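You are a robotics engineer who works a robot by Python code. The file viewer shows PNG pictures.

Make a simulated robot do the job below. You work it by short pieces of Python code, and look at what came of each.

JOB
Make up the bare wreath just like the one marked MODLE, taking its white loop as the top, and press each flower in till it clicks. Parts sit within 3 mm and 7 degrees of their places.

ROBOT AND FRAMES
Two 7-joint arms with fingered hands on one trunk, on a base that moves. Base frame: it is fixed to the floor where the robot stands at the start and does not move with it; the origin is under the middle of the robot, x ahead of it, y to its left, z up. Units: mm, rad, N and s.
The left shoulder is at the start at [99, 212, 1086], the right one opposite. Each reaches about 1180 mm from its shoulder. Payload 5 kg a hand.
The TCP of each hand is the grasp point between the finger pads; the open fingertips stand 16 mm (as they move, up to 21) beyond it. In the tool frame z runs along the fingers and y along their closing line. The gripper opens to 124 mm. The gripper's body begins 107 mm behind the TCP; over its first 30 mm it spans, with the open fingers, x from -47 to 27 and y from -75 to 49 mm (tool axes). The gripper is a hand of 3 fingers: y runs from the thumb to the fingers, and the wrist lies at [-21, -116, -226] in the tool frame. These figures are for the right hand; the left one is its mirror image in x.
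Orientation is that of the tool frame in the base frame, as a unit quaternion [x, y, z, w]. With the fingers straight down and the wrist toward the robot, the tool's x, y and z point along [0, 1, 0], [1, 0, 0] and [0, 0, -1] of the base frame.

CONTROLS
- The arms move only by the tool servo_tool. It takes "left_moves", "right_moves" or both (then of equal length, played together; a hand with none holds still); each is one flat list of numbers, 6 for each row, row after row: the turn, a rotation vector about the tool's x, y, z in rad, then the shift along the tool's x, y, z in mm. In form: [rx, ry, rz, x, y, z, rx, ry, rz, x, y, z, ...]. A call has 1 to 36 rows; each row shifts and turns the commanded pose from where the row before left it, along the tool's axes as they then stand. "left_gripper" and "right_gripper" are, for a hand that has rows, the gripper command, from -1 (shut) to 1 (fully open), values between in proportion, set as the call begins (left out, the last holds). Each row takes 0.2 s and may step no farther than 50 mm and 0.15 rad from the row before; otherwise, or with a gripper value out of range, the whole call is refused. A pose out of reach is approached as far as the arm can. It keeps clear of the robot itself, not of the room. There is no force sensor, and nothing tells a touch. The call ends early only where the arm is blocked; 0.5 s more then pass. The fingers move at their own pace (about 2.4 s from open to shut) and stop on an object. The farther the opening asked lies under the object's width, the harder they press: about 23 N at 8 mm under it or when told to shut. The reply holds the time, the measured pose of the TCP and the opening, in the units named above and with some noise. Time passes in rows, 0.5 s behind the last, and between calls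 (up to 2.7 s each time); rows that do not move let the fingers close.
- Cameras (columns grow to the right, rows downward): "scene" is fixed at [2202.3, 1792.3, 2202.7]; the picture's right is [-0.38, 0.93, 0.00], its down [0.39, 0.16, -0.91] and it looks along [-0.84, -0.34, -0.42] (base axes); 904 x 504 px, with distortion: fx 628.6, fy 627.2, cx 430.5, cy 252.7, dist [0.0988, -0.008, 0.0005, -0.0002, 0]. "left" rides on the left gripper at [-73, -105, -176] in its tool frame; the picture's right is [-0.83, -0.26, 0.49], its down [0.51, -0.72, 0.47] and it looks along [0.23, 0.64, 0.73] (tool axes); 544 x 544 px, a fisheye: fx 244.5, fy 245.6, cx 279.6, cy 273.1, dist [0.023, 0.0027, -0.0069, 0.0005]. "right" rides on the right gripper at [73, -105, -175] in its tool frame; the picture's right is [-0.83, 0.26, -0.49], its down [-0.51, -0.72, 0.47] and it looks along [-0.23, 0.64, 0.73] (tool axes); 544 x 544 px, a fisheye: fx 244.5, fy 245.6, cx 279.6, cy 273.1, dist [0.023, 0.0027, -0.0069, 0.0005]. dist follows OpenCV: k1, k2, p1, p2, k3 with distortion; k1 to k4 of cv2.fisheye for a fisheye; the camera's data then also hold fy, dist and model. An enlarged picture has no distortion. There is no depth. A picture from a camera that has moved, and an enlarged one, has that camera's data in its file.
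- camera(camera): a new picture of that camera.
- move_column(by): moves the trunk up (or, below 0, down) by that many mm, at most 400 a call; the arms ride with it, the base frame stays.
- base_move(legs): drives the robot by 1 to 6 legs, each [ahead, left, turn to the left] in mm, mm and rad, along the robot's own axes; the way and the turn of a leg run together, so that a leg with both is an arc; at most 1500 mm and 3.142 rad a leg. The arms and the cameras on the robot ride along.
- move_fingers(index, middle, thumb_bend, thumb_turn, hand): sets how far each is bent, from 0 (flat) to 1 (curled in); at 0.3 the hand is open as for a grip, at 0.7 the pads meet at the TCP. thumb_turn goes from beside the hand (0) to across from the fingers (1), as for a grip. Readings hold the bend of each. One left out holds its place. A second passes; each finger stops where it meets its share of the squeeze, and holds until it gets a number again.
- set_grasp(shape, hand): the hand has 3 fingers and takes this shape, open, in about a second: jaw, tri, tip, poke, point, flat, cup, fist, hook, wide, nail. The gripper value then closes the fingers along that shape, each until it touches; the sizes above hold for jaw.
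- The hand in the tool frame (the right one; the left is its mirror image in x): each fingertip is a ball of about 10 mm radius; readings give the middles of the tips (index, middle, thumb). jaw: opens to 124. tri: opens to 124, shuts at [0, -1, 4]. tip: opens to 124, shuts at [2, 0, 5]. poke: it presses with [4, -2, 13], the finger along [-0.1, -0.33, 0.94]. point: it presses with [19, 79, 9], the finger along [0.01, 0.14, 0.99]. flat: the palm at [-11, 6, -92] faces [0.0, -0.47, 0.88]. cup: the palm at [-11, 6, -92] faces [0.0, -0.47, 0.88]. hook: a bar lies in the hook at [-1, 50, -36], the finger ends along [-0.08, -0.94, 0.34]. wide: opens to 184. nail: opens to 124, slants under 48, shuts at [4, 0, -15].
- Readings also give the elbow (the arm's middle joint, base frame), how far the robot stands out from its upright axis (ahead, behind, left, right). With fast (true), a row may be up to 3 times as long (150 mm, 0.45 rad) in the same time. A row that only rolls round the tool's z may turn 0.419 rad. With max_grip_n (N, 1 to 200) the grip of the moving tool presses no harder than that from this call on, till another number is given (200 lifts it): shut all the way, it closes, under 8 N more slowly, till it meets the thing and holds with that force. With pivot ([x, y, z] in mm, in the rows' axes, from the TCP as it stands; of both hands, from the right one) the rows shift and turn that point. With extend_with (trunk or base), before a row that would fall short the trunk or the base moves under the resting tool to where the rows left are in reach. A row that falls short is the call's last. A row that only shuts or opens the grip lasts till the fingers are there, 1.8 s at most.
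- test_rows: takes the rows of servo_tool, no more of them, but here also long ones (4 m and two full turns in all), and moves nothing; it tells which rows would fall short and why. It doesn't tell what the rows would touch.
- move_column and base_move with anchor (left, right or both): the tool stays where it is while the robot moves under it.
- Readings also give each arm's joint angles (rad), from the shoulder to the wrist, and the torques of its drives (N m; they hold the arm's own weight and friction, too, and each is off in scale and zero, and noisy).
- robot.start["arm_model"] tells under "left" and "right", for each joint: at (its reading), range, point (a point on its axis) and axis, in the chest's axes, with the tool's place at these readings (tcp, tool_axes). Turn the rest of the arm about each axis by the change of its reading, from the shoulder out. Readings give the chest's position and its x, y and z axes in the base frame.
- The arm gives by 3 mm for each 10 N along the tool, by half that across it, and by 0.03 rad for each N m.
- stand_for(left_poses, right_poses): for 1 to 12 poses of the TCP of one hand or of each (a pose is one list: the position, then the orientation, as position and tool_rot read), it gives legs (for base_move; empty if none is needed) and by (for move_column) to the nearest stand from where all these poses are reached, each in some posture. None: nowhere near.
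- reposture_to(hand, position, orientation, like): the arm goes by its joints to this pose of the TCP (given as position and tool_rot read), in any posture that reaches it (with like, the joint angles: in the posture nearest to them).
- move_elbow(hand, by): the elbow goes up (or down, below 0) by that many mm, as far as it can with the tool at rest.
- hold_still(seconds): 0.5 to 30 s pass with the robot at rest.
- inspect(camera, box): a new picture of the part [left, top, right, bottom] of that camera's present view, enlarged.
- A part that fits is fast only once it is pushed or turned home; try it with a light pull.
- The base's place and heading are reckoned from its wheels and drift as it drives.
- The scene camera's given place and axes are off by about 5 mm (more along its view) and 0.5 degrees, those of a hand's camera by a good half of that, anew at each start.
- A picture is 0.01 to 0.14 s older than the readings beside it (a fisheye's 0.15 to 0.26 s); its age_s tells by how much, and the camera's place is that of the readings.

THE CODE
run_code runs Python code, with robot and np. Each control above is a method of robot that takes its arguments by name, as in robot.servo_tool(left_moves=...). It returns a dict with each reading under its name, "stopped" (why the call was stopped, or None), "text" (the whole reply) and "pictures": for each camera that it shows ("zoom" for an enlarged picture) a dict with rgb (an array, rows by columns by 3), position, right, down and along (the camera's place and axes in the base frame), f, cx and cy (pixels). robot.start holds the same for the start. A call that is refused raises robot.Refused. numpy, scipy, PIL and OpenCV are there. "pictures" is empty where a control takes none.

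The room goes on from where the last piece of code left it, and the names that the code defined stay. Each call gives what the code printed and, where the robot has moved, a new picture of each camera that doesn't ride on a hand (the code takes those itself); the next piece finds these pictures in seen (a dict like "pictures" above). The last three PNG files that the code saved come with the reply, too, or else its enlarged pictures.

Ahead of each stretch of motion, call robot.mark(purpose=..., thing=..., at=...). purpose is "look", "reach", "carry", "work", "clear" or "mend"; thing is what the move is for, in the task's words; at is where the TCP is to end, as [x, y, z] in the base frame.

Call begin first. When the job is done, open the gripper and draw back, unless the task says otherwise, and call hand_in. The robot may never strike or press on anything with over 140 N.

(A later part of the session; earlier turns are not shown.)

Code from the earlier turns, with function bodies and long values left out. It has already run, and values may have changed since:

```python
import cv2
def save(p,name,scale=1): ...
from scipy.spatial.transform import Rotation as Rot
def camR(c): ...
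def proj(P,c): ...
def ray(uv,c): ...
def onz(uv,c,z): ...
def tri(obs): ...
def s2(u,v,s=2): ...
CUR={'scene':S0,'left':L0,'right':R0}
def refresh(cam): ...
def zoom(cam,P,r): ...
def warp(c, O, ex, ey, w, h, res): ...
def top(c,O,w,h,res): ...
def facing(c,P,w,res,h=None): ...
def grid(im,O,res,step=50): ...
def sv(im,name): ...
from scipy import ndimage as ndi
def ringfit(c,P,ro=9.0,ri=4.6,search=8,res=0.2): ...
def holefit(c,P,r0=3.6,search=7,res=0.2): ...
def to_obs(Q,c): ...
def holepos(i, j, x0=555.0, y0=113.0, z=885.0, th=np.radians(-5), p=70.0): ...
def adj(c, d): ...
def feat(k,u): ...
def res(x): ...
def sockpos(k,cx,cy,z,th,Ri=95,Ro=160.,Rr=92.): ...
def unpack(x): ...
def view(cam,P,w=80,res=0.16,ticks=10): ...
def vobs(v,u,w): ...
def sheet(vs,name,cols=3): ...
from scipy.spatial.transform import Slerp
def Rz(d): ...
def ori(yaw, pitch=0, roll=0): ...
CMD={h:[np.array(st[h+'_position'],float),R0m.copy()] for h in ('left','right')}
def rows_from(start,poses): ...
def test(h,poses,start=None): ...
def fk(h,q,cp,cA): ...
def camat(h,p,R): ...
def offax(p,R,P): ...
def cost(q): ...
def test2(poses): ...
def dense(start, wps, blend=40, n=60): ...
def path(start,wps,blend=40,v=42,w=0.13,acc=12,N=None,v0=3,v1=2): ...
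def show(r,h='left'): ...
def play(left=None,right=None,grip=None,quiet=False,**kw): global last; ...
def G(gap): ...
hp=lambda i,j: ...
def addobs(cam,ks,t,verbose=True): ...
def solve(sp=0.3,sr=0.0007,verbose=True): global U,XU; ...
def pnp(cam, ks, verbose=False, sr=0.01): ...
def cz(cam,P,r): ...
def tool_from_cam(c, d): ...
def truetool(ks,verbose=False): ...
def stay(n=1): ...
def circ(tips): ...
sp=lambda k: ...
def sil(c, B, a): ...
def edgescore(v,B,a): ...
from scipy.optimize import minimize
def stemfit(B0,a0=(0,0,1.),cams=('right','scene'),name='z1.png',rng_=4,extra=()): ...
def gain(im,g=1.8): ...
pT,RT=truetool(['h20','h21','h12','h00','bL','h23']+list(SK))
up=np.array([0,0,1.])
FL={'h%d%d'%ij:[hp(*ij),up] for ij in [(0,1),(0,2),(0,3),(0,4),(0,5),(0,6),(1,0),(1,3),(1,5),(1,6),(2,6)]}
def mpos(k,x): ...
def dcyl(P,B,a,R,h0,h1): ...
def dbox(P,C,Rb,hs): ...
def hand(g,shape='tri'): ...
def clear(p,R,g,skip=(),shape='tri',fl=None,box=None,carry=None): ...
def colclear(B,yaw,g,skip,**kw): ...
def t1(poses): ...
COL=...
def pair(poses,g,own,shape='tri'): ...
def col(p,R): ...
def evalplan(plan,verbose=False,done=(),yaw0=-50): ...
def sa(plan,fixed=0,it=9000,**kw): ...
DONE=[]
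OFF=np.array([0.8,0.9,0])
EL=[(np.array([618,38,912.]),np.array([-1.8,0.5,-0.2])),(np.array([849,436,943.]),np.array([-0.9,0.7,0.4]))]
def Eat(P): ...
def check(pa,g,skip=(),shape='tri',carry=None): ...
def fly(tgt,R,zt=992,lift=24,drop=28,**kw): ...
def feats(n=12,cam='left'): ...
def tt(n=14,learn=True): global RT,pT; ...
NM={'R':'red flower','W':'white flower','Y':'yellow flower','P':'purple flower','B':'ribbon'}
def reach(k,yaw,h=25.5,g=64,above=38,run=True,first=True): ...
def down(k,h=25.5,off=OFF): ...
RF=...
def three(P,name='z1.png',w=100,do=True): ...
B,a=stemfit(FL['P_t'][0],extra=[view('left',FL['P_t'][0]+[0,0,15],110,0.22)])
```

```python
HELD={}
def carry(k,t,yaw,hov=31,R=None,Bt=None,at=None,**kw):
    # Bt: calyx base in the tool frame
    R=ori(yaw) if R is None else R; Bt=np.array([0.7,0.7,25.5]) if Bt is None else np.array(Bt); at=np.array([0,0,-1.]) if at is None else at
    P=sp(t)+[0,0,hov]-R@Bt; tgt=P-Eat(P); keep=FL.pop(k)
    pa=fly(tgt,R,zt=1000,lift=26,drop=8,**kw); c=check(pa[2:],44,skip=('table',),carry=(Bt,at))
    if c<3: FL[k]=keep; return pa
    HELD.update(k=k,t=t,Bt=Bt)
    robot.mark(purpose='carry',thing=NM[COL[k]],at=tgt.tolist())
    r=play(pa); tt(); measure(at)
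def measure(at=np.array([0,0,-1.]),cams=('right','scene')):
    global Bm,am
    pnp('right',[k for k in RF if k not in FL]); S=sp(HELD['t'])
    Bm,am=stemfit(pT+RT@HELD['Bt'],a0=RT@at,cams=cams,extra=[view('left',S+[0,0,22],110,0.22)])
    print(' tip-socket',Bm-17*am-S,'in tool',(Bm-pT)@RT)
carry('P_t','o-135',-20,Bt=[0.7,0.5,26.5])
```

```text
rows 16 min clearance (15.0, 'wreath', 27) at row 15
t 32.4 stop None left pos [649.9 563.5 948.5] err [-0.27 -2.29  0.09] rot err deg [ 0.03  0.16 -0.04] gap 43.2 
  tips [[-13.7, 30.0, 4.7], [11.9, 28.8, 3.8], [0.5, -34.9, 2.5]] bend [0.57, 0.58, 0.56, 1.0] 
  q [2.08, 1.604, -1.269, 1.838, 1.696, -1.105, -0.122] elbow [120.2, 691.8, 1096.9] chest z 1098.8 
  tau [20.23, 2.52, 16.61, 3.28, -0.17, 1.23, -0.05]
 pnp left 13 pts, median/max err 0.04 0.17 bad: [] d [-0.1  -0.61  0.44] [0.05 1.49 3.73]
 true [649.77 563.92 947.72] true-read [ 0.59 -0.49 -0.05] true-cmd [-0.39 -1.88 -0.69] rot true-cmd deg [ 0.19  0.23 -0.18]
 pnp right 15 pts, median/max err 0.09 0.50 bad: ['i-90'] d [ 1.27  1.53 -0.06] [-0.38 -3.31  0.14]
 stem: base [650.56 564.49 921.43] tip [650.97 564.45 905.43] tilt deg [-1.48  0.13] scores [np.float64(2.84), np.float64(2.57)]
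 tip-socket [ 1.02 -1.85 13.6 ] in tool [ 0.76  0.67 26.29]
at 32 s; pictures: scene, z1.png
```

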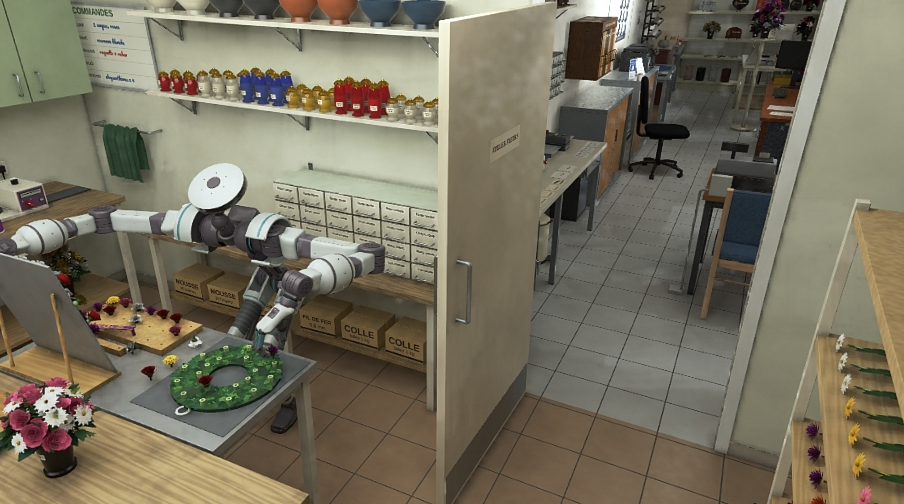

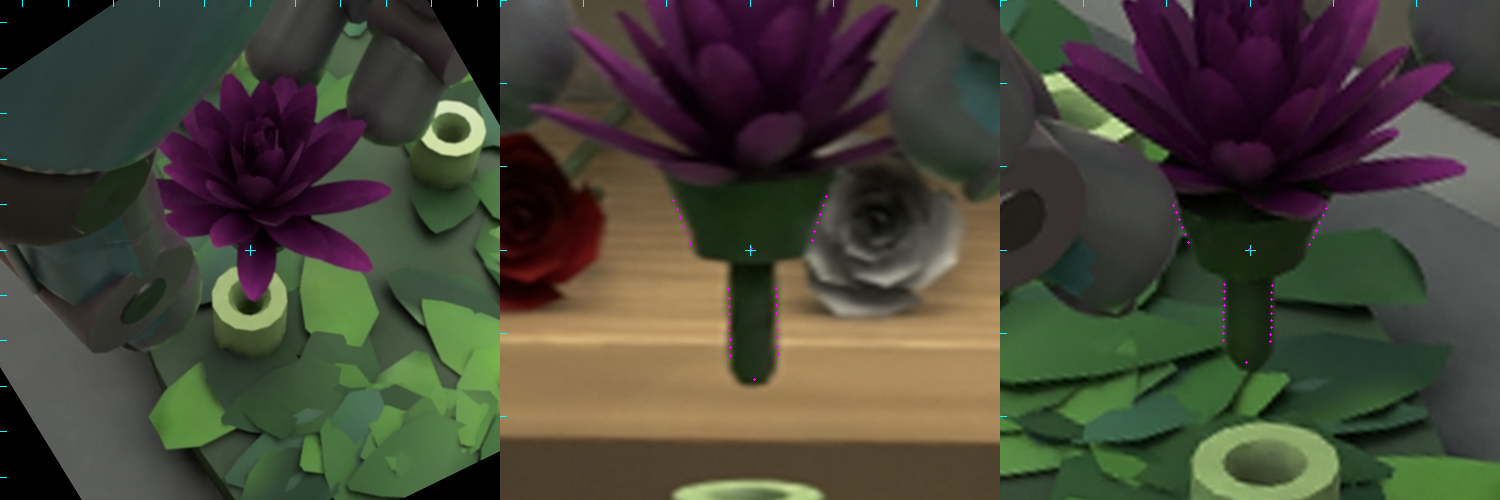

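```python
def seat(S,name='z1.png'):
    pnp('right',[k for k in RF if k not in FL])
    ims=[gain(view(c,S+[0,0,4],40,0.1)['im'],1.5) for c in('left','right','scene')]; sheet(ims,name)
def press(over=7,pull=3.5,fix_tilt=False,grip=25,dz=None):
    S=sp(HELD['t']); p0=CMD['left'][0].copy(); R=CMD['left'][1]; B=Bm.copy(); a=am.copy(); R1=R
    if fix_tilt:
        dR=Rot.from_rotvec(np.cross(a,up)).as_matrix(); R1=dR@R; B=pT+dR@(B-pT); a=up
    dxy=(S-(B-12*a))*[1,1,0]; h=B[2]-S[2]
    sl=Slerp([0,1],Rot.from_matrix([R,R1]))
    zs=[h-4,max(h-11,20),14,8,3,-2,-over+1,-over] if h<36 else list(np.linspace(h-4,21,int((h-25)/10)+2))+[14,8,3,-2,-over+1,-over]
    if pull is not None: zs+=[-1,pull]
    pa=[(p0+dxy*(0.8 if i==0 else 1)+[0,0,z-h],sl(0.6 if i==0 else 1).as_matrix()) for i,z in enumerate(zs)]
    robot.mark(purpose='work',thing=NM[COL[HELD['k']]],at=(p0+dxy-[0,0,h]).tolist())
    r=play(pa,grip=-1,max_grip_n=grip); z0=pT[2]-h; tt(learn=False); print(' hand above its seated height',round(pT[2]-z0,2))
    FL[HELD['t']]=[S,up]; DONE.append((HELD['k'],HELD['t'])); seat(S)
press()
```

```text
t 34.7 stop None left pos [649.8 565.7 918. ] err [ 0.53 -1.93 -3.32] rot err deg [-0.04  0.25 -0.04] gap 41.5 
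  tips [[-11.9, 30.2, 5.4], [12.8, 27.9, 5.7], [-1.2, -33.7, 3.0]] bend [0.57, 0.58, 0.57, 1.0] 
  q [2.032, 1.616, -1.285, 1.845, 1.693, -1.044, -0.136] elbow [113.5, 692.3, 1097.9] chest z 1098.1 
  tau [21.7, 4.69, 18.75, 1.85, -0.13, 1.57, 0.12]
 pnp left 11 pts, median/max err 0.04 0.10 bad: [] d [-0.01  0.74  2.65] [-0.12  1.23  4.15]
 true [649.26 566.59 917.64] true-read [ 1.38  0.5  -2.33] true-cmd [-0.02 -1.04 -3.67] rot true-cmd deg [ 0.17  0.26 -0.17]
 hand above its seated height 0.51
 pnp right 15 pts, median/max err 0.11 0.49 bad: [] d [1.64 1.51 0.14] [-0.39 -3.52  0.17]
at 35 s; pictures: scene, z1.png
```

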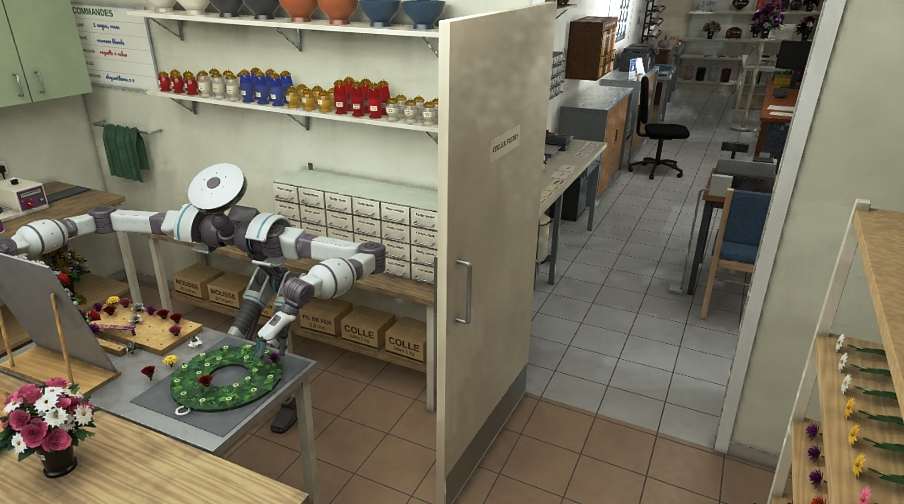

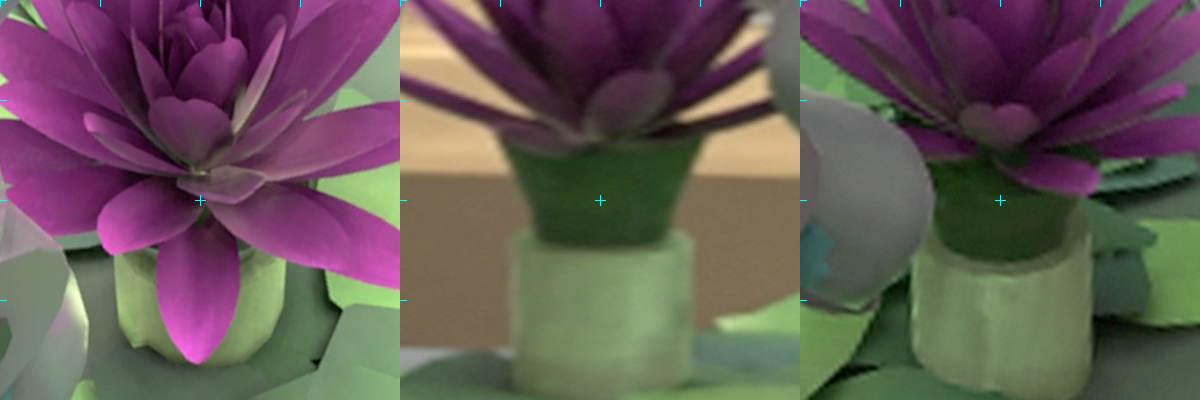

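```python
def stemfit(B0,a0=(0,0,1.),cams=('right','scene'),name='z1.png',rng_=4,extra=(),zs=(-3,-1.5,0,1.5,3),views=None):
    B0=np.array(B0,float); a0=np.array(a0,float); vs=views or [view(c,B0,60,0.12) for c in cams]
    for v in vs:
        im=v['c']['rgb'].astype(float); v['g']=ndi.gaussian_filter(np.log(im[...,0]+im[...,2]+0.5*im[...,1]+15),0.7)
    e1=np.cross([0,1,0.01],a0); e1/=np.linalg.norm(e1); e2=np.cross(a0,e1)
    def ax(t):
        a=a0+(e1*t[0]+e2*t[1])*0.05; return a/np.linalg.norm(a)
    f=lambda x:-sum(edgescore(v,B0+x[:3],ax(x[3:])) for v in vs)+0.002*(x@x)
    g=np.arange(-rng_,rng_+.1,1.0); cand=sorted((f(np.array([i,j,k,0,0])),i,j,k) for i in g for j in g for k in zs)[:4]
    best=min((minimize(f,[i,j,k,0,0],method='Nelder-Mead',options=dict(initial_simplex=np.array([i,j,k,0,0])+np.vstack([np.zeros(5),np.eye(5)*0.6]),xatol=0.02,fatol=1e-3)) for _,i,j,k in cand),key=lambda s:s.fun)
    B=B0+best.x[:3]; a=ax(best.x[3:])
    for v in vs:
        C,rs,e=sil(v['c'],B,a)
        for P in list(C+rs[:,None]*e)+list(C-rs[:,None]*e)+[B,B-17*a]:
            d=P-v['c']['position']; n=v['P']-v['c']['position']; Q=v['c']['position']+d*(n@n)/(d@n)-v['P']
            cv2.circle(v['im'],(int(round(v['m']+Q@v['ex']/v['res'])),int(round(v['m']+Q@v['ey']/v['res']))),1,(255,0,255),-1)
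    if name: sheet(list(extra)+vs,name,cols=len(vs)+len(extra))
    print(' stem: base',B,'tip',B-17*a,'axis',a,'tilt deg',np.degrees(a[:2]),'scores',[round(float(edgescore(v,B,a)),2) for v in vs])
    return B,a
B,a=stemfit(*FL['W_ly'],cams=('left','right','scene')[1:],rng_=2)
```

```text
stem: base [732.53  23.07 878.92] tip [719.11  31.33 872.55] axis [ 0.79 -0.49  0.37] tilt deg [ 45.23 -27.87] scores [2.95, 1.62]
at 35 s; pictures: z1.png
```

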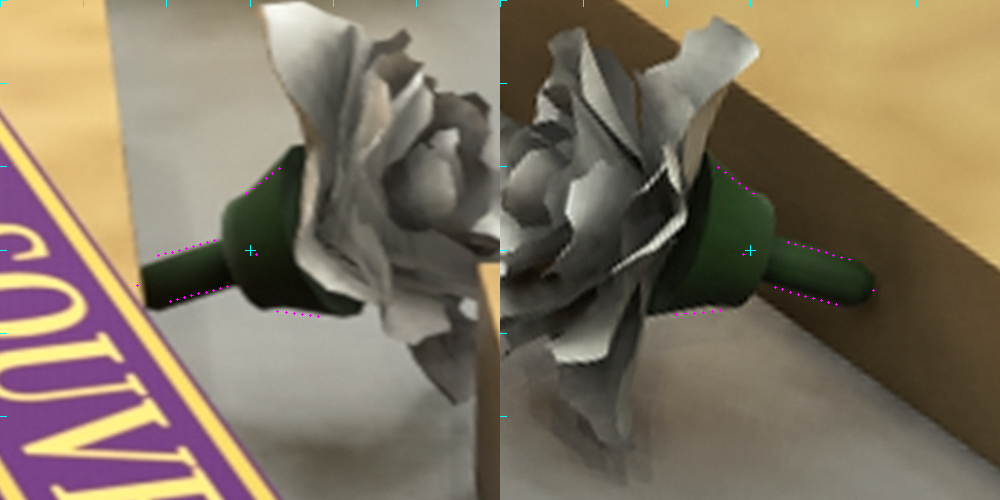

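```python
FL['W_ly']=[B.copy(),a.copy()]; Hc=B+21*a
Rp=ori(58,0,8); P=Hc-Rp@[-2,0,4.5]-Rp[:,2]*70; tgt=P-Eat(P)
pa=stay(1)+fly(tgt,Rp,zt=1000,drop=5); check(pa[1:],62,skip=('table',))
print(t1(pa[1:]))
print([clear(p,R,124) for p,R in pa[-1:]])
robot.mark(purpose='reach',thing='white flower',at=(Hc+[0,0,4]).tolist())
r=play(pa,grip=G(60))
r=robot.set_grasp(shape='tip',hand='left'); show(r); tt()
save(CUR['left'],'l.png',1.5)
vs=three(pT+[0,0,10],w=260)
```

```text
rows 21 min clearance (6.4, 'o-135', 7) at row 0
every row is in reach
[(32.1, 'rib', 14)]
t 40.7 stop None left pos [756.8   8.4 961.3] err [-0.17 -1.08  0.71] rot err deg [ 0.1   0.09 -0.26] gap 59.8 
  tips [[-12.8, 40.0, 4.8], [11.6, 40.1, 5.0], [0.1, -40.5, 4.6]] bend [0.51, 0.5, 0.51, 1.0] 
  q [2.616, 0.269, -1.892, 1.621, 1.543, -1.869, 2.187] elbow [530.3, 304.9, 1267.0] chest z 1097.9 
  tau [48.07, 0.37, 14.76, -2.76, -1.42, -0.7, -0.23]
t 41.6 stop None left pos [756.7   8.3 961.4] err [-0.27 -1.18  0.81] rot err deg [-0.    0.11 -0.11] gap 116.2 
  tips [[0.8, 71.3, 3.2], [12.4, -2.4, -53.1], [-0.6, -71.2, 2.0]] bend [0.3, 0.91, 0.35, 0.98] 
  q [2.616, 0.269, -1.892, 1.621, 1.543, -1.869, 2.187] elbow [530.3, 304.9, 1267.0] chest z 1098.0 
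  tau [47.5, -0.46, 14.53, -3.3, -1.29, -0.54, 0.08]
 pnp left 5 pts, median/max err 0.08 0.16 bad: [] d [ 2.67 -2.14 -0.17] [-0.01  1.25  3.89]
 true [760.23   7.64 960.8 ] true-read [ 3.22 -1.18 -0.7 ] true-cmd [ 3.26 -1.84  0.21] rot true-cmd deg [ 0.02  0.28 -0.36]
 pnp right 12 pts, median/max err 0.08 0.44 bad: [] d [1.37 1.43 0.07] [-0.69 -3.36  0.56]
at 56 s; pictures: scene, l.png, z1.png
```

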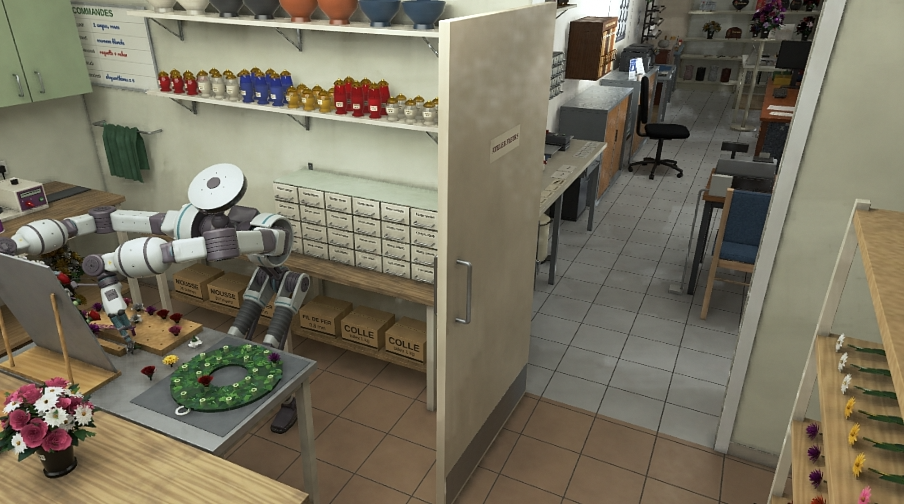

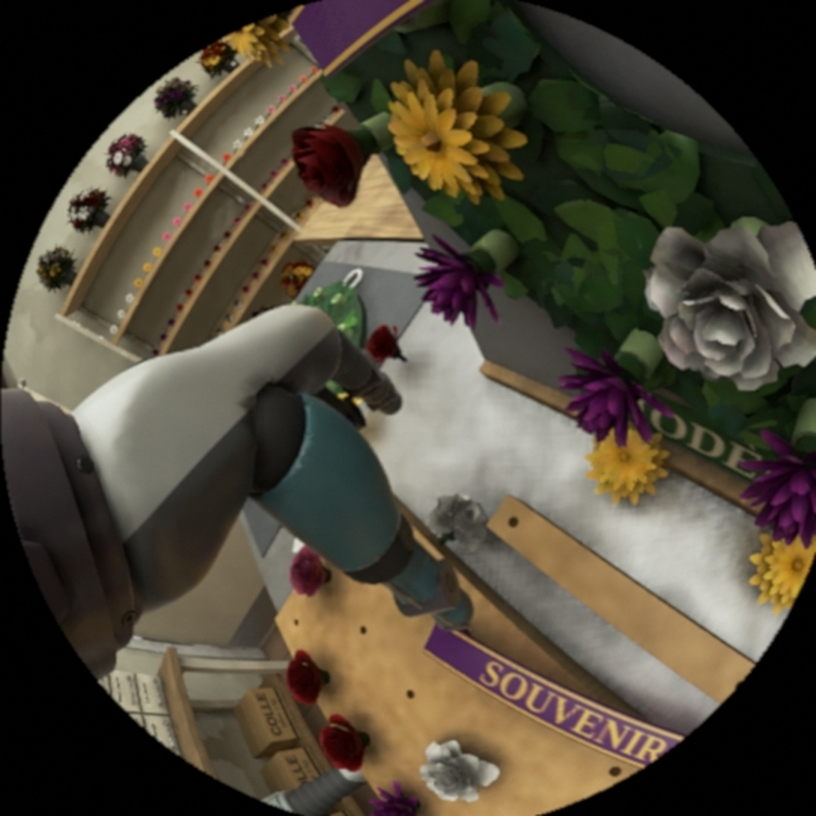

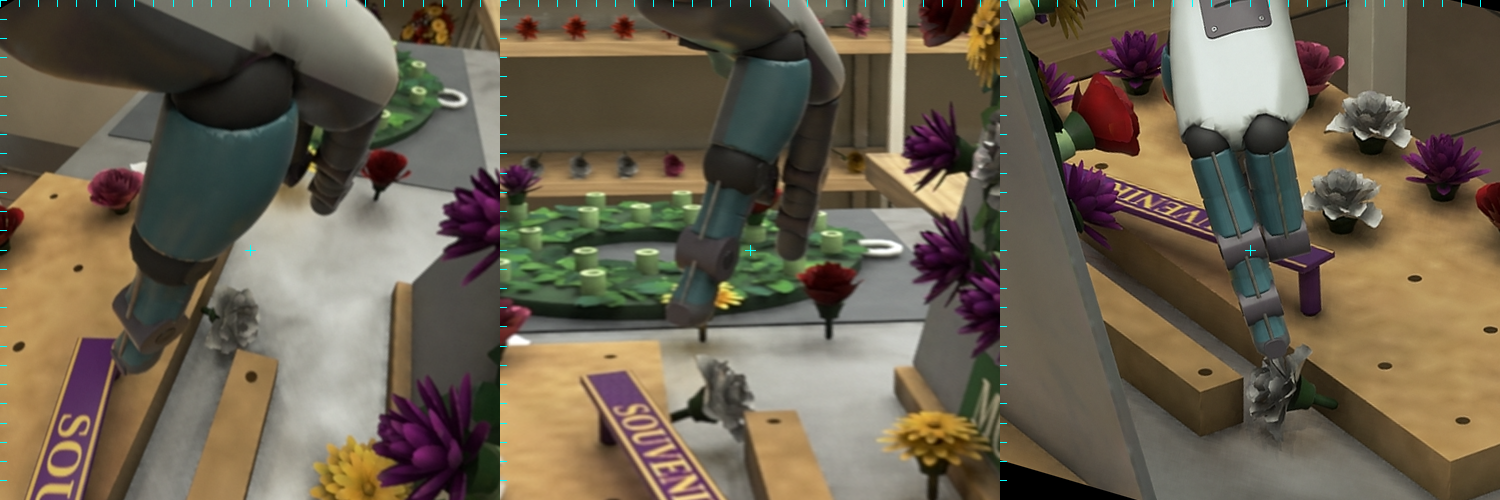

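```python
_hand0=hand
def hand(g,shape='tri'):
    if shape=='tri': return _hand0(g,'tri')
    y=g/2+10; S=[(1,y,5,10.5),(0,y+10,-1,10.5),(-1,y+19,-8,11),(-3,y+21,-25,11),(-5,y+22,-42,13),(-7,y*0.5+34,-62,13),(-8,48,-85,15)]
    S+=[(13,-2,-53,11),(15,15,-38,11),(18,32,-33,12),(20,48,-42,13),(18,50,-62,13),(17,48,-85,15)]
    return np.vstack([S,_hand0(g,'tri')[14:]])
EL.pop(); Etip=pT-CMD['left'][0]
B,a=stemfit(*FL['W_ly'],cams=('left','right','scene'),rng_=1,zs=(-1,0,1))
FL['W_ly']=[B.copy(),a.copy()]
OT=np.array([1.3,1.2,4.5])
for hh,dz in ((21,0),(23,1),(24,2)):
  for g in (56,58,60):
    Hc=B+hh*a+[0,0,dz]; p=Hc-Rp@OT+Rp@[1.3,1.2,0]
    print(hh,dz,g,clear(p,Rp,g,('W_ly','table'),'tip'),clear(p,Rp,g,('W_ly','table','board'),'tip'))
print('phi',np.degrees(np.arccos(-Rp[:,2]@a)),'a in tool',a@Rp)
for t in ('i60','i-60','i180','o15','o-15'):
    print(t,[(y,min(clear(sp(t)+[0,0,22+dz]-ori(y,0,-62)@OT,ori(y,0,-62),56,('wreath',),'tip') for dz in (0,20))[:2]) for y in (30,45,58,70)],clear(sp(t)+[0,0,22]-ori(58,0,-62)@OT,ori(58,0,-62),56,(),'tip'))
```

```text
stem: base [732.3   22.77 878.85] tip [718.88  30.94 872.36] axis [ 0.79 -0.48  0.38] tilt deg [ 45.23 -27.55] scores [1.6, 2.91, 1.67]
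21 0 56 (3.7, 'board', 13) (13.5, 'bar', 13)
21 0 58 (3.3, 'board', 13) (13.9, 'bar', 13)
21 0 60 (2.8, 'board', 13) (14.4, 'bar', 13)
23 1 56 (5.6, 'board', 13) (11.9, 'bar', 13)
23 1 58 (5.1, 'board', 13) (12.4, 'bar', 13)
23 1 60 (4.7, 'board', 13) (12.8, 'bar', 13)
24 2 56 (6.6, 'board', 13) (11.3, 'bar', 13)
24 2 58 (6.2, 'board', 13) (11.8, 'bar', 13)
24 2 60 (5.7, 'board', 13) (12.2, 'bar', 13)
phi 59.55761049638582 a in tool [-0.86  0.01 -0.51]
i60 [(30, (-0.9, 'i0')), (45, (2.2, 'i0')), (58, (5.8, 'i0')), (70, (13.8, 'i0'))] (5.8, 'i0', 2)
i-60 [(30, (30.4, 'o-135')), (45, (16.0, 'o-135')), (58, (12.8, 'o-135')), (70, (11.1, 'o-135'))] (11.5, 'wreath', 0)
i180 [(30, (-0.1, 'o-135')), (45, (-3.4, 'o-135')), (58, (6.4, 'o-135')), (70, (14.1, 'o-135'))] (6.4, 'o-135', 11)
o15 [(30, (-5.3, 'i0')), (45, (-5.3, 'i0')), (58, (-7.8, 'i0')), (70, (-9.5, 'i0'))] (-7.8, 'i0', 8)
o-15 [(30, (-7.3, 'i0')), (45, (-13.2, 'i0')), (58, (-13.2, 'i0')), (70, (-7.7, 'i0'))] (-13.2, 'i0', 15)
at 59 s; pictures: z1.png
```

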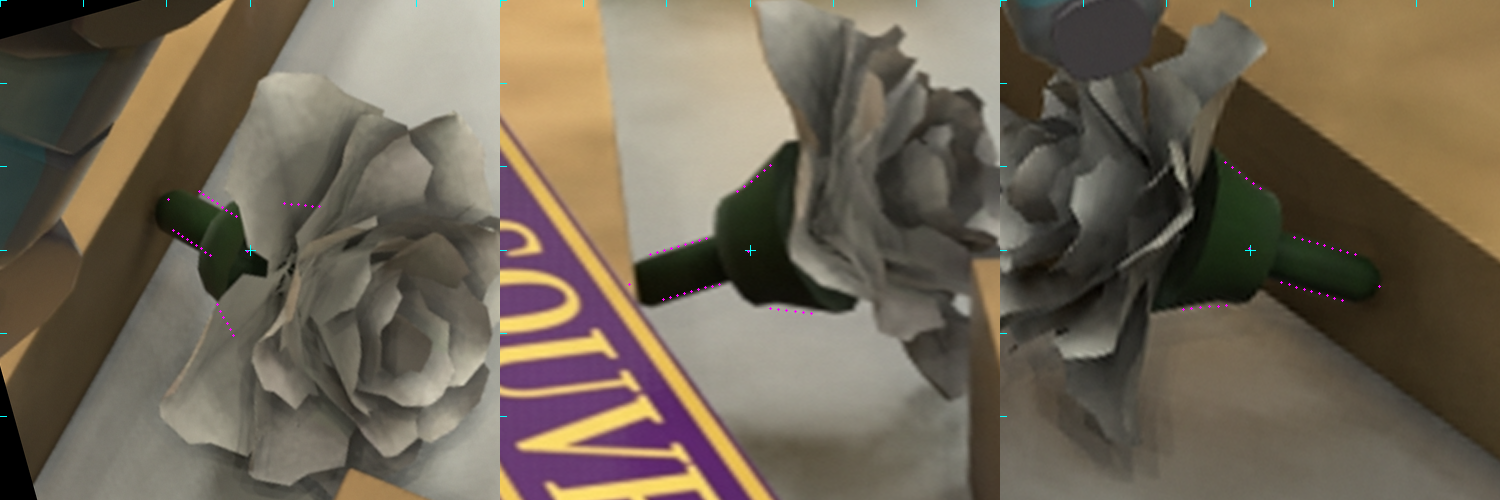

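```python
Hc=B+23*a+[0,0,1]; P=Hc-Rp@OT; tgt=P-Etip; p0=CMD['left'][0].copy(); print(tgt-p0)
d=tgt-p0; ax_=Rp[:,2]; lat=d-ax_*(d@ax_)
pa=[(p0+lat*min(1,(i+1)/3)+ax_*(d@ax_)*f,Rp) for i,f in enumerate([0.03,0.09,0.17,0.27,0.38,0.5,0.63,0.76,0.87,0.95,1])]
robot.mark(purpose='reach',thing='white flower',at=tgt.tolist())
r=play(pa,grip=G(58)); tt(learn=False); print('pinch point in tool',(Hc-pT)@RT)
vs=three(Hc,w=120)
```

```text
[ -8.79   2.04 -67.9 ]
t 62.3 stop None left pos [747.3  10.6 892.6] err [-0.89 -0.92 -0.09] rot err deg [ 0.03  0.22 -0.11] gap 58.4 
  tips [[-0.7, 38.1, 5.2], [13.3, -3.6, -55.4], [0.0, -40.0, 4.3]] bend [0.51, 0.93, 0.52, 1.0] 
  q [2.543, 0.274, -1.929, 1.672, 1.491, -1.822, 2.264] elbow [550.5, 308.5, 1228.4] chest z 1097.6 
  tau [47.99, -1.68, 13.64, -1.95, -1.42, -0.53, 0.02]
 pnp left 6 pts, median/max err 0.06 0.14 bad: [] d [ 2.9  -2.34 -1.1 ] [-0.23  2.21  3.78]
 true [750.62   9.63 892.73] true-read [ 3.52 -2.07 -0.26] true-cmd [ 2.43 -1.89  0.04] rot true-cmd deg [ 0.04  0.28 -0.34]
pinch point in tool [0.65 1.67 4.24]
 pnp right 13 pts, median/max err 0.08 0.28 bad: [] d [1.12 1.21 0.53] [-0.86 -3.54  0.36]
at 62 s; pictures: scene, z1.png
```

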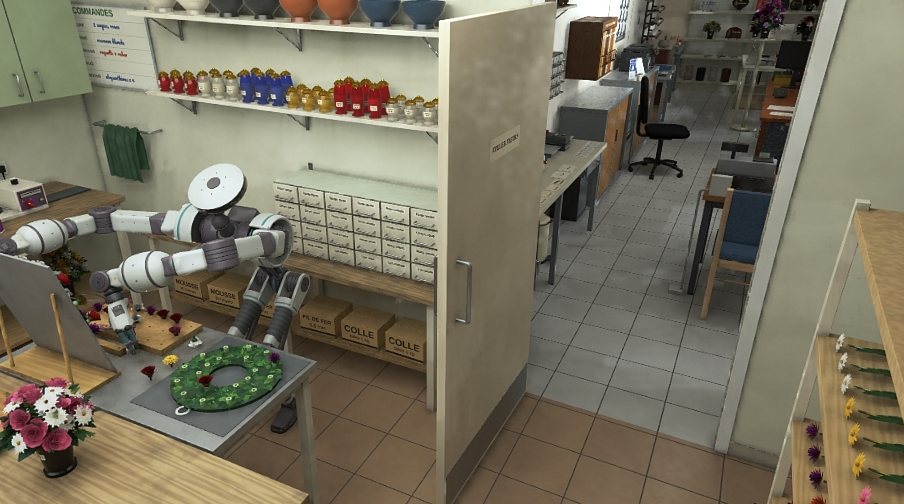

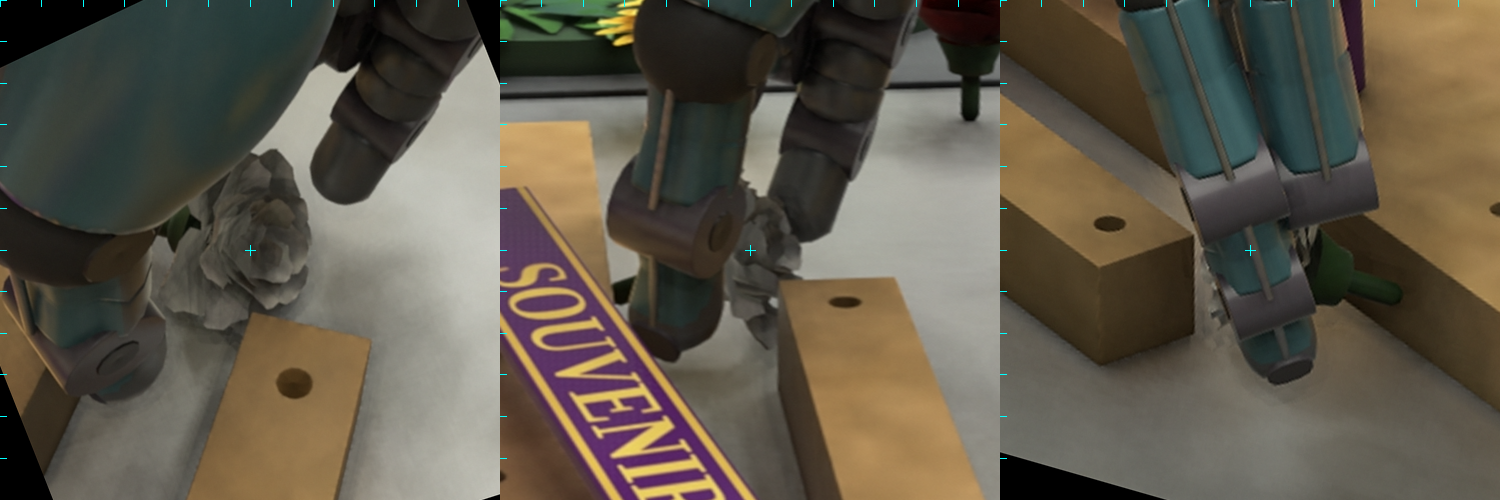

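```python
r=play(stay(1),grip=-1,max_grip_n=12); tt(learn=False)
vs=three(Hc,w=120)
```

```text
t 63.9 stop None left pos [747.3  10.3 892.7] err [-0.89 -1.22  0.01] rot err deg [ 0.03  0.22 -0.11] gap 44.1 
  tips [[-0.9, 31.0, 5.7], [13.6, -5.3, -66.3], [-0.1, -33.9, 3.9]] bend [0.55, 0.98, 0.56, 1.0] 
  q [2.543, 0.274, -1.929, 1.672, 1.491, -1.822, 2.264] elbow [547.3, 308.2, 1232.4] chest z 1097.6 
  tau [48.14, -1.35, 13.64, -1.49, -1.52, -0.63, 0.0]
 pnp left 6 pts, median/max err 0.06 0.14 bad: [] d [ 3.16 -2.16 -0.52] [-0.18  2.5   3.83]
 true [750.63   9.52 892.16] true-read [ 3.55 -1.9  -0.92] true-cmd [ 2.44 -2.01 -0.53] rot true-cmd deg [ 0.02  0.26 -0.37]
 pnp right 12 pts, median/max err 0.09 0.28 bad: [] d [1.11 1.16 0.61] [-0.93 -3.56  0.33]
at 64 s; pictures: scene, z1.png
```

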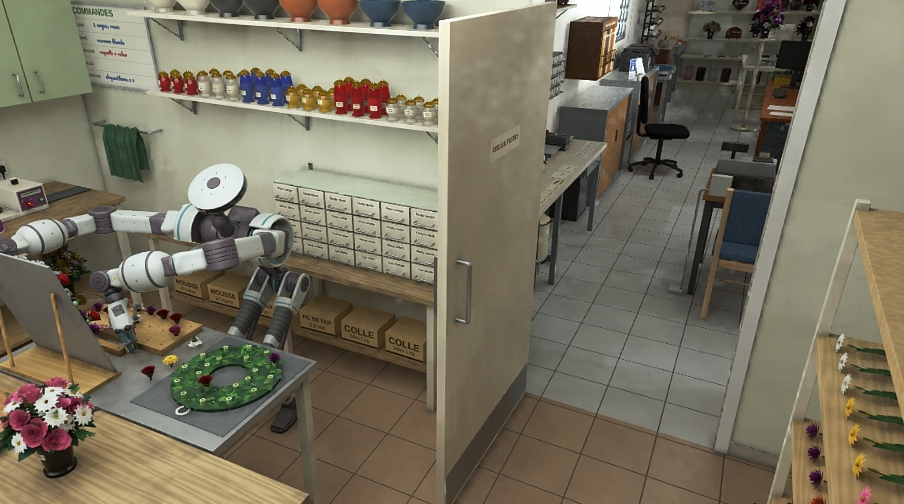

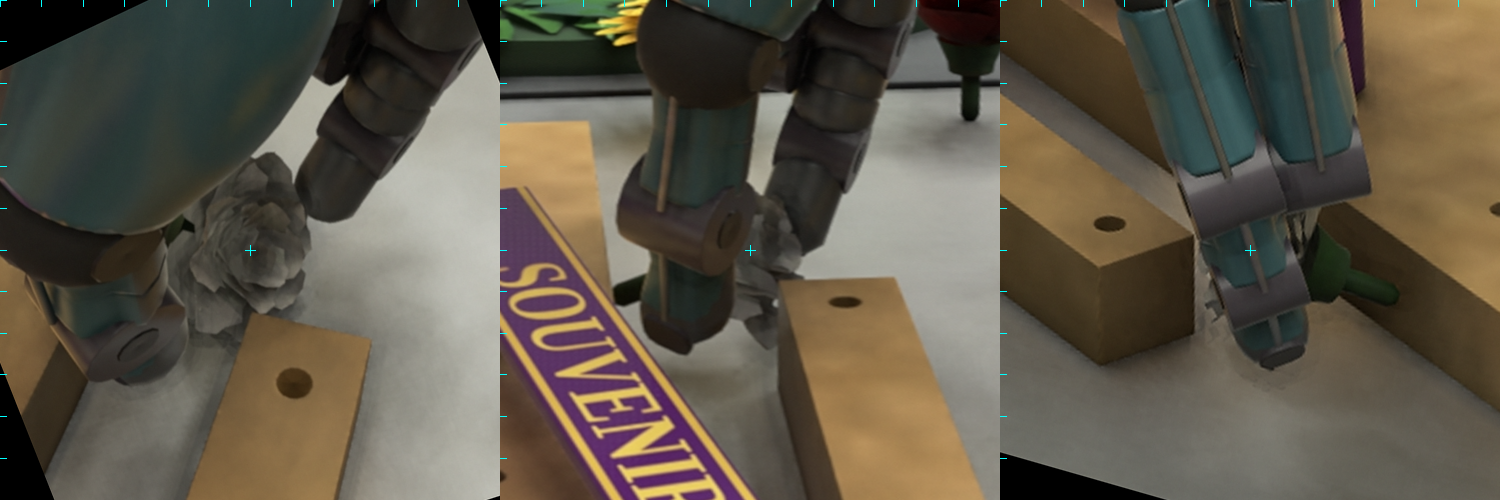

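```python
Bt=(B-pT)@RT; at=a@RT; print(Bt,at)
def Rup(yaw,at):
    R=ori(yaw,0,-np.degrees(np.arctan2(-at[0],-at[2]))); v=R@at
    return Rot.from_rotvec(np.cross(v,up)).as_matrix()@R
R=Rup(48,at); print(R@at)
P=sp('i-60')+[0,0,36]-R@Bt; tgt=P-Etip*[0.5,0.5,0]; p0=CMD['left'][0].copy()
keep=FL.pop('W_ly')
pa=path(CMD['left'],[(p0+[1.5,4,14],Rp),(p0+[2,8,105],Rp),([tgt[0],tgt[1],1005],R),(tgt,R)],blend=[5,(50,80),(80,45)],acc=9,v0=3)
check(pa[3:],44,('table',),'tip',carry=(Bt,at)); print(t1(pa))
print([clear(p,Q,44,('table',),'tip',carry=(Bt,at)) for p,Q in pa])
```

```text
[20.43  1.41 16.41] [-0.86  0.02 -0.51]
[0. 0. 1.]
Traceback (most recent call last):
  File "code49", line 9, in <module>
    pa=path(CMD['left'],[(p0+[1.5,4,14],Rp),(p0+[2,8,105],Rp),([tgt[0],tgt[1],1005],R),(tgt,R)],blend=[5,(50,80),(80,45)],acc=9,v0=3)
  File "code18", line 21, in path
    X,u,sl=dense(start,wps,blend); Rr=sl(np.clip(u,0,len(wps)))
           ~~~~~^^^^^^^^^^^^^^^^^
  File "code18", line 6, in dense
    bl=blend if np.ndim(blend) else [blend]*(len(P)-2)
                ~~~~~~~^^^^^^^
ValueError: setting an array element with a sequence. The requested array has an inhomogeneous shape after 1 dimensions. The detected shape was (3,) + inhomogeneous part.
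at 64 s; pictures: none, as the robot has not moved
```

```python
pa=path(CMD['left'],[(p0+[1.5,4,14],Rp),(p0+[2,8,105],Rp),([tgt[0],tgt[1],1005],R),(tgt,R)],blend=[(5,5),(50,80),(80,45)],acc=9,v0=3)
print(t1(pa))
print([clear(p,Q,44,('table',),'tip',carry=(Bt,at)) for p,Q in pa])
```

```text
every row is in reach
[(-1.7, 'board', 26), (7.6, 'board', 26), (29.8, 'bar', 31), (52.2, 'model', 6), (59.0, 'model', 6), (80.7, 'model', 19), (79.2, 'Y_t', 26), (61.4, 'Y_t', 26), (58.6, 'Y_t', 26), (62.4, 'Y_t', 26), (72.5, 'wreath', 26), (71.7, 'wreath', 26), (70.2, 'i0', 0), (53.7, 'i0', 26), (49.5, 'i0', 26), (52.0, 'i0', 26), (57.2, 'i0', 26), (51.4, 'wreath', 26), (36.1, 'wreath', 26), (25.0, 'wreath', 26), (20.0, 'wreath', 26)]
at 64 s; pictures: scene
```

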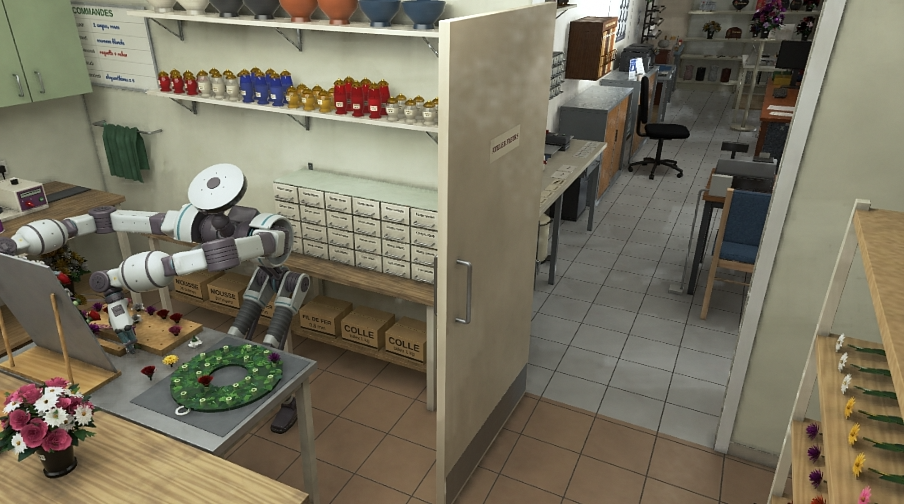

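```python
HELD.update(k='W_ly',t='i-60',Bt=Bt)
robot.mark(purpose='carry',thing='white flower',at=tgt.tolist())
r=play(pa); tt(learn=False); measure(at)
save(CUR['left'],'l.png',1.3)
```

```text
t 68.5 stop None left pos [799.1 524.2 954.6] err [-2.74  0.18  1.84] rot err deg [ 0.1  -0.1   0.22] gap 44.1 
  tips [[-0.9, 31.0, 5.7], [13.0, -3.1, -70.8], [0.2, -34.5, 3.2]] bend [0.55, 1.0, 0.56, 1.0] 
  q [2.335, 1.552, -1.794, 1.897, 0.784, -0.463, 2.061] elbow [142.4, 689.4, 1086.6] chest z 1101.5 
  tau [22.82, -8.31, 17.28, 3.07, -1.03, 1.42, -0.18]
 pnp left 6 pts, median/max err 0.03 0.16 bad: [] d [ 2.72 -3.39  1.4 ] [-0.19  2.92  5.02]
 true [802.66 524.41 956.29] true-read [ 3.76 -0.06  2.95] true-cmd [0.82 0.39 3.53] rot true-cmd deg [ 0.2   0.   -0.02]
 pnp right 13 pts, median/max err 0.08 0.26 bad: [] d [1.32 1.27 0.44] [-0.52 -3.43  0.51]
 stem: base [806.52 524.8  929.73] tip [806.56 523.39 912.79] axis [-0.    0.08  1.  ] tilt deg [-0.13  4.75] scores [2.49, 1.11]
 tip-socket [-0.87  1.41 21.96] in tool [21.51  2.38 15.87]
at 69 s; pictures: scene, z1.png, l.png
```

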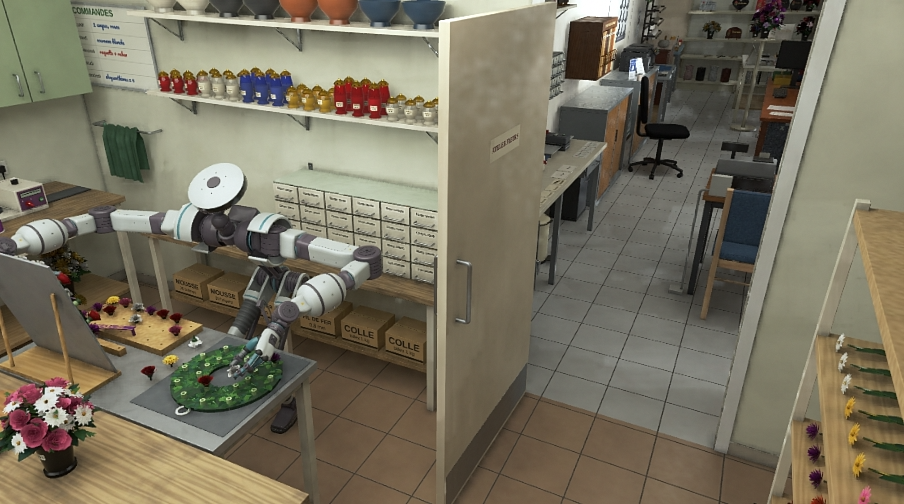

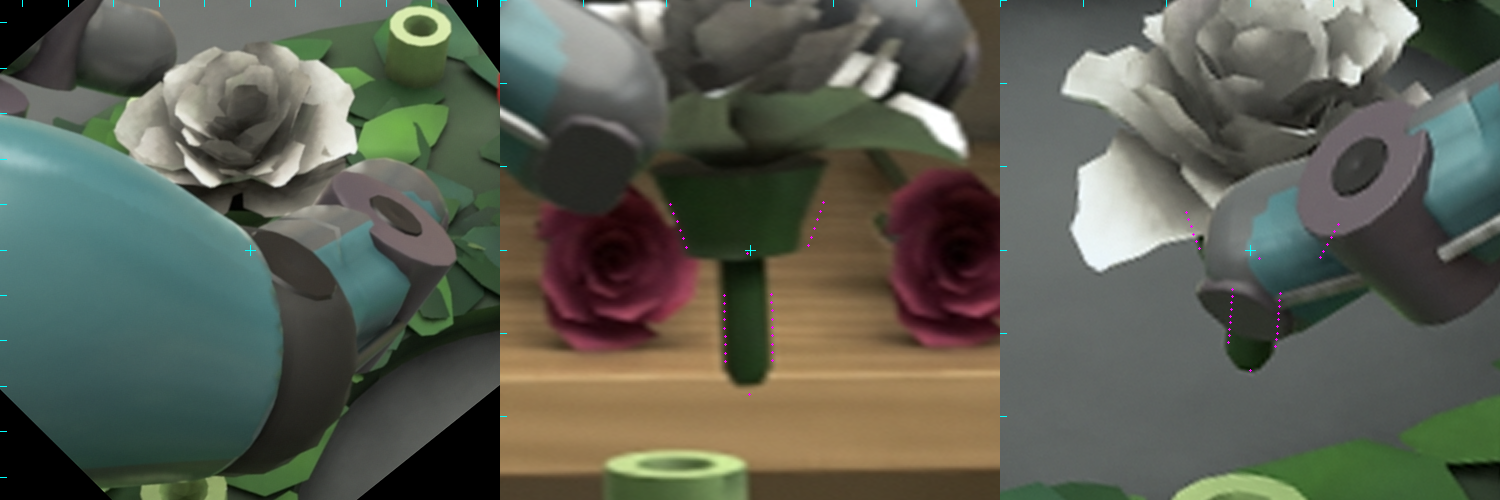

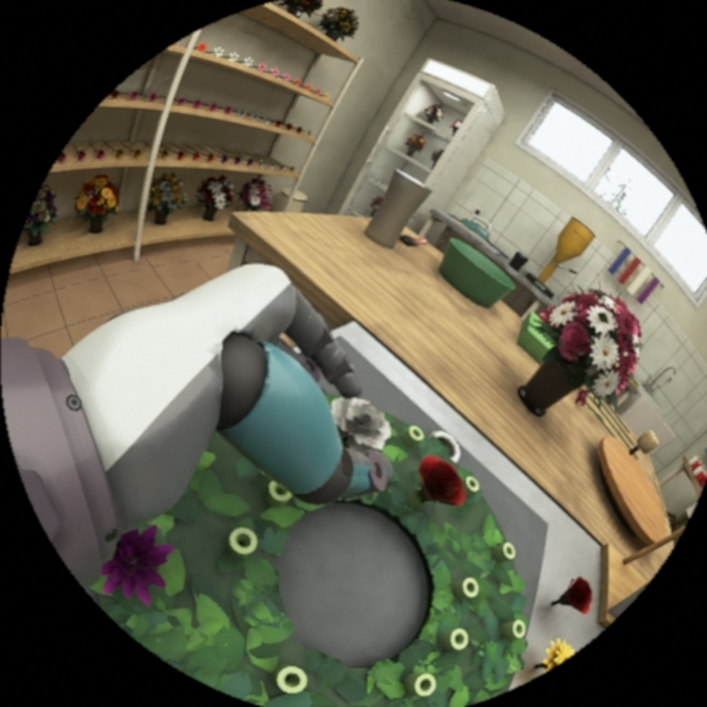

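```python
Pv=pT+RT@HELD['Bt']
vr=view('right',Pv,60,0.12); vsn=view('scene',Pv,60,0.12); vl=view('left',sp('i-60')+[0,0,22],110,0.22)
tip,e=tri([vobs(vr,248,365),vobs(vsn,250,350)]); print(tip,e,tip-sp('i-60'))
Hn=pT+RT@[0.6,1.2,4.3]; a1=(Hn-tip); print(np.linalg.norm(a1),a1/np.linalg.norm(a1))
for hh in (24,27,30):
    top_=onz(*vobs(vl,251,100),tip[2]+14.5+hh); a2=top_-tip; print(hh,a2/np.linalg.norm(a2))
```

```text
[806.64 523.68 916.1 ] [0.2, 0.2] [-0.78  1.7  25.26]
37.4999321418903 [-0.02 -0.02  1.  ]
24 [ 0.1  -0.05  0.99]
27 [ 0.01 -0.05  1.  ]
30 [-0.06 -0.04  1.  ]
at 69 s; pictures: 782_zoom.png, 783_zoom.png, 784_zoom.png
```

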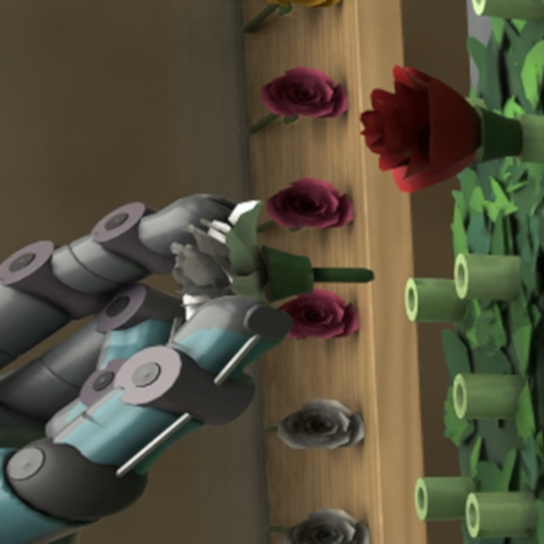

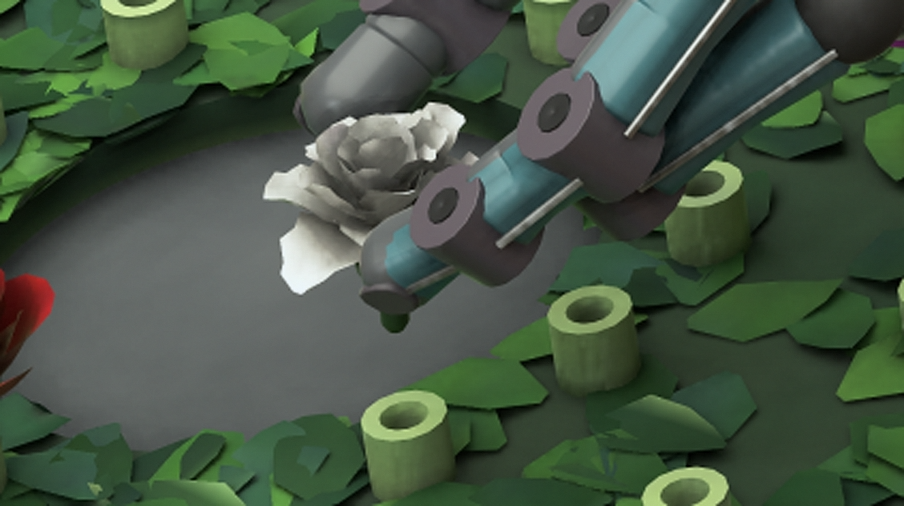

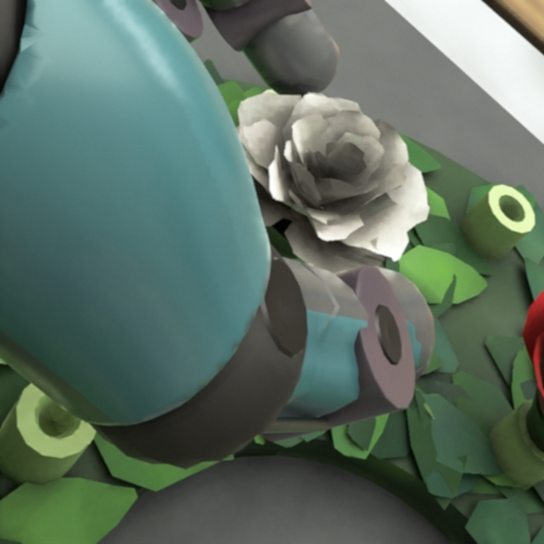

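```python
am=np.array([-0.045,-0.03,1]); am/=np.linalg.norm(am); Bm=tip+14.5*am
press(over=5.5,pull=2.5,fix_tilt=True)
```

```text
t 71.2 stop None left pos [802.8 522.3 917.8] err [-1.63 -1.22  2.21] rot err deg [ 0.25 -0.19  0.22] gap 41.6 
  tips [[-0.9, 31.0, 5.7], [13.0, -3.1, -70.8], [0.6, -33.1, 2.7]] bend [0.55, 1.0, 0.58, 1.0] 
  q [2.272, 1.531, -1.794, 1.873, 0.771, -0.436, 2.101] elbow [152.2, 686.8, 1083.7] chest z 1101.5 
  tau [22.68, -6.01, 17.89, 4.46, -0.7, 1.16, -0.01]
 pnp left 7 pts, median/max err 0.04 0.09 bad: [] d [ 0.33 -2.16  1.32] [0.64 1.11 4.03]
 true [805.65 523.16 917.58] true-read [2.14 1.38 0.88] true-cmd [ 1.21 -0.37  1.99] rot true-cmd deg [ 0.31 -0.29  0.05]
 hand above its seated height 0.96
 pnp right 13 pts, median/max err 0.09 0.25 bad: [] d [1.3  1.27 0.48] [-0.55 -3.54  0.36]
at 71 s; pictures: scene, z1.png
```

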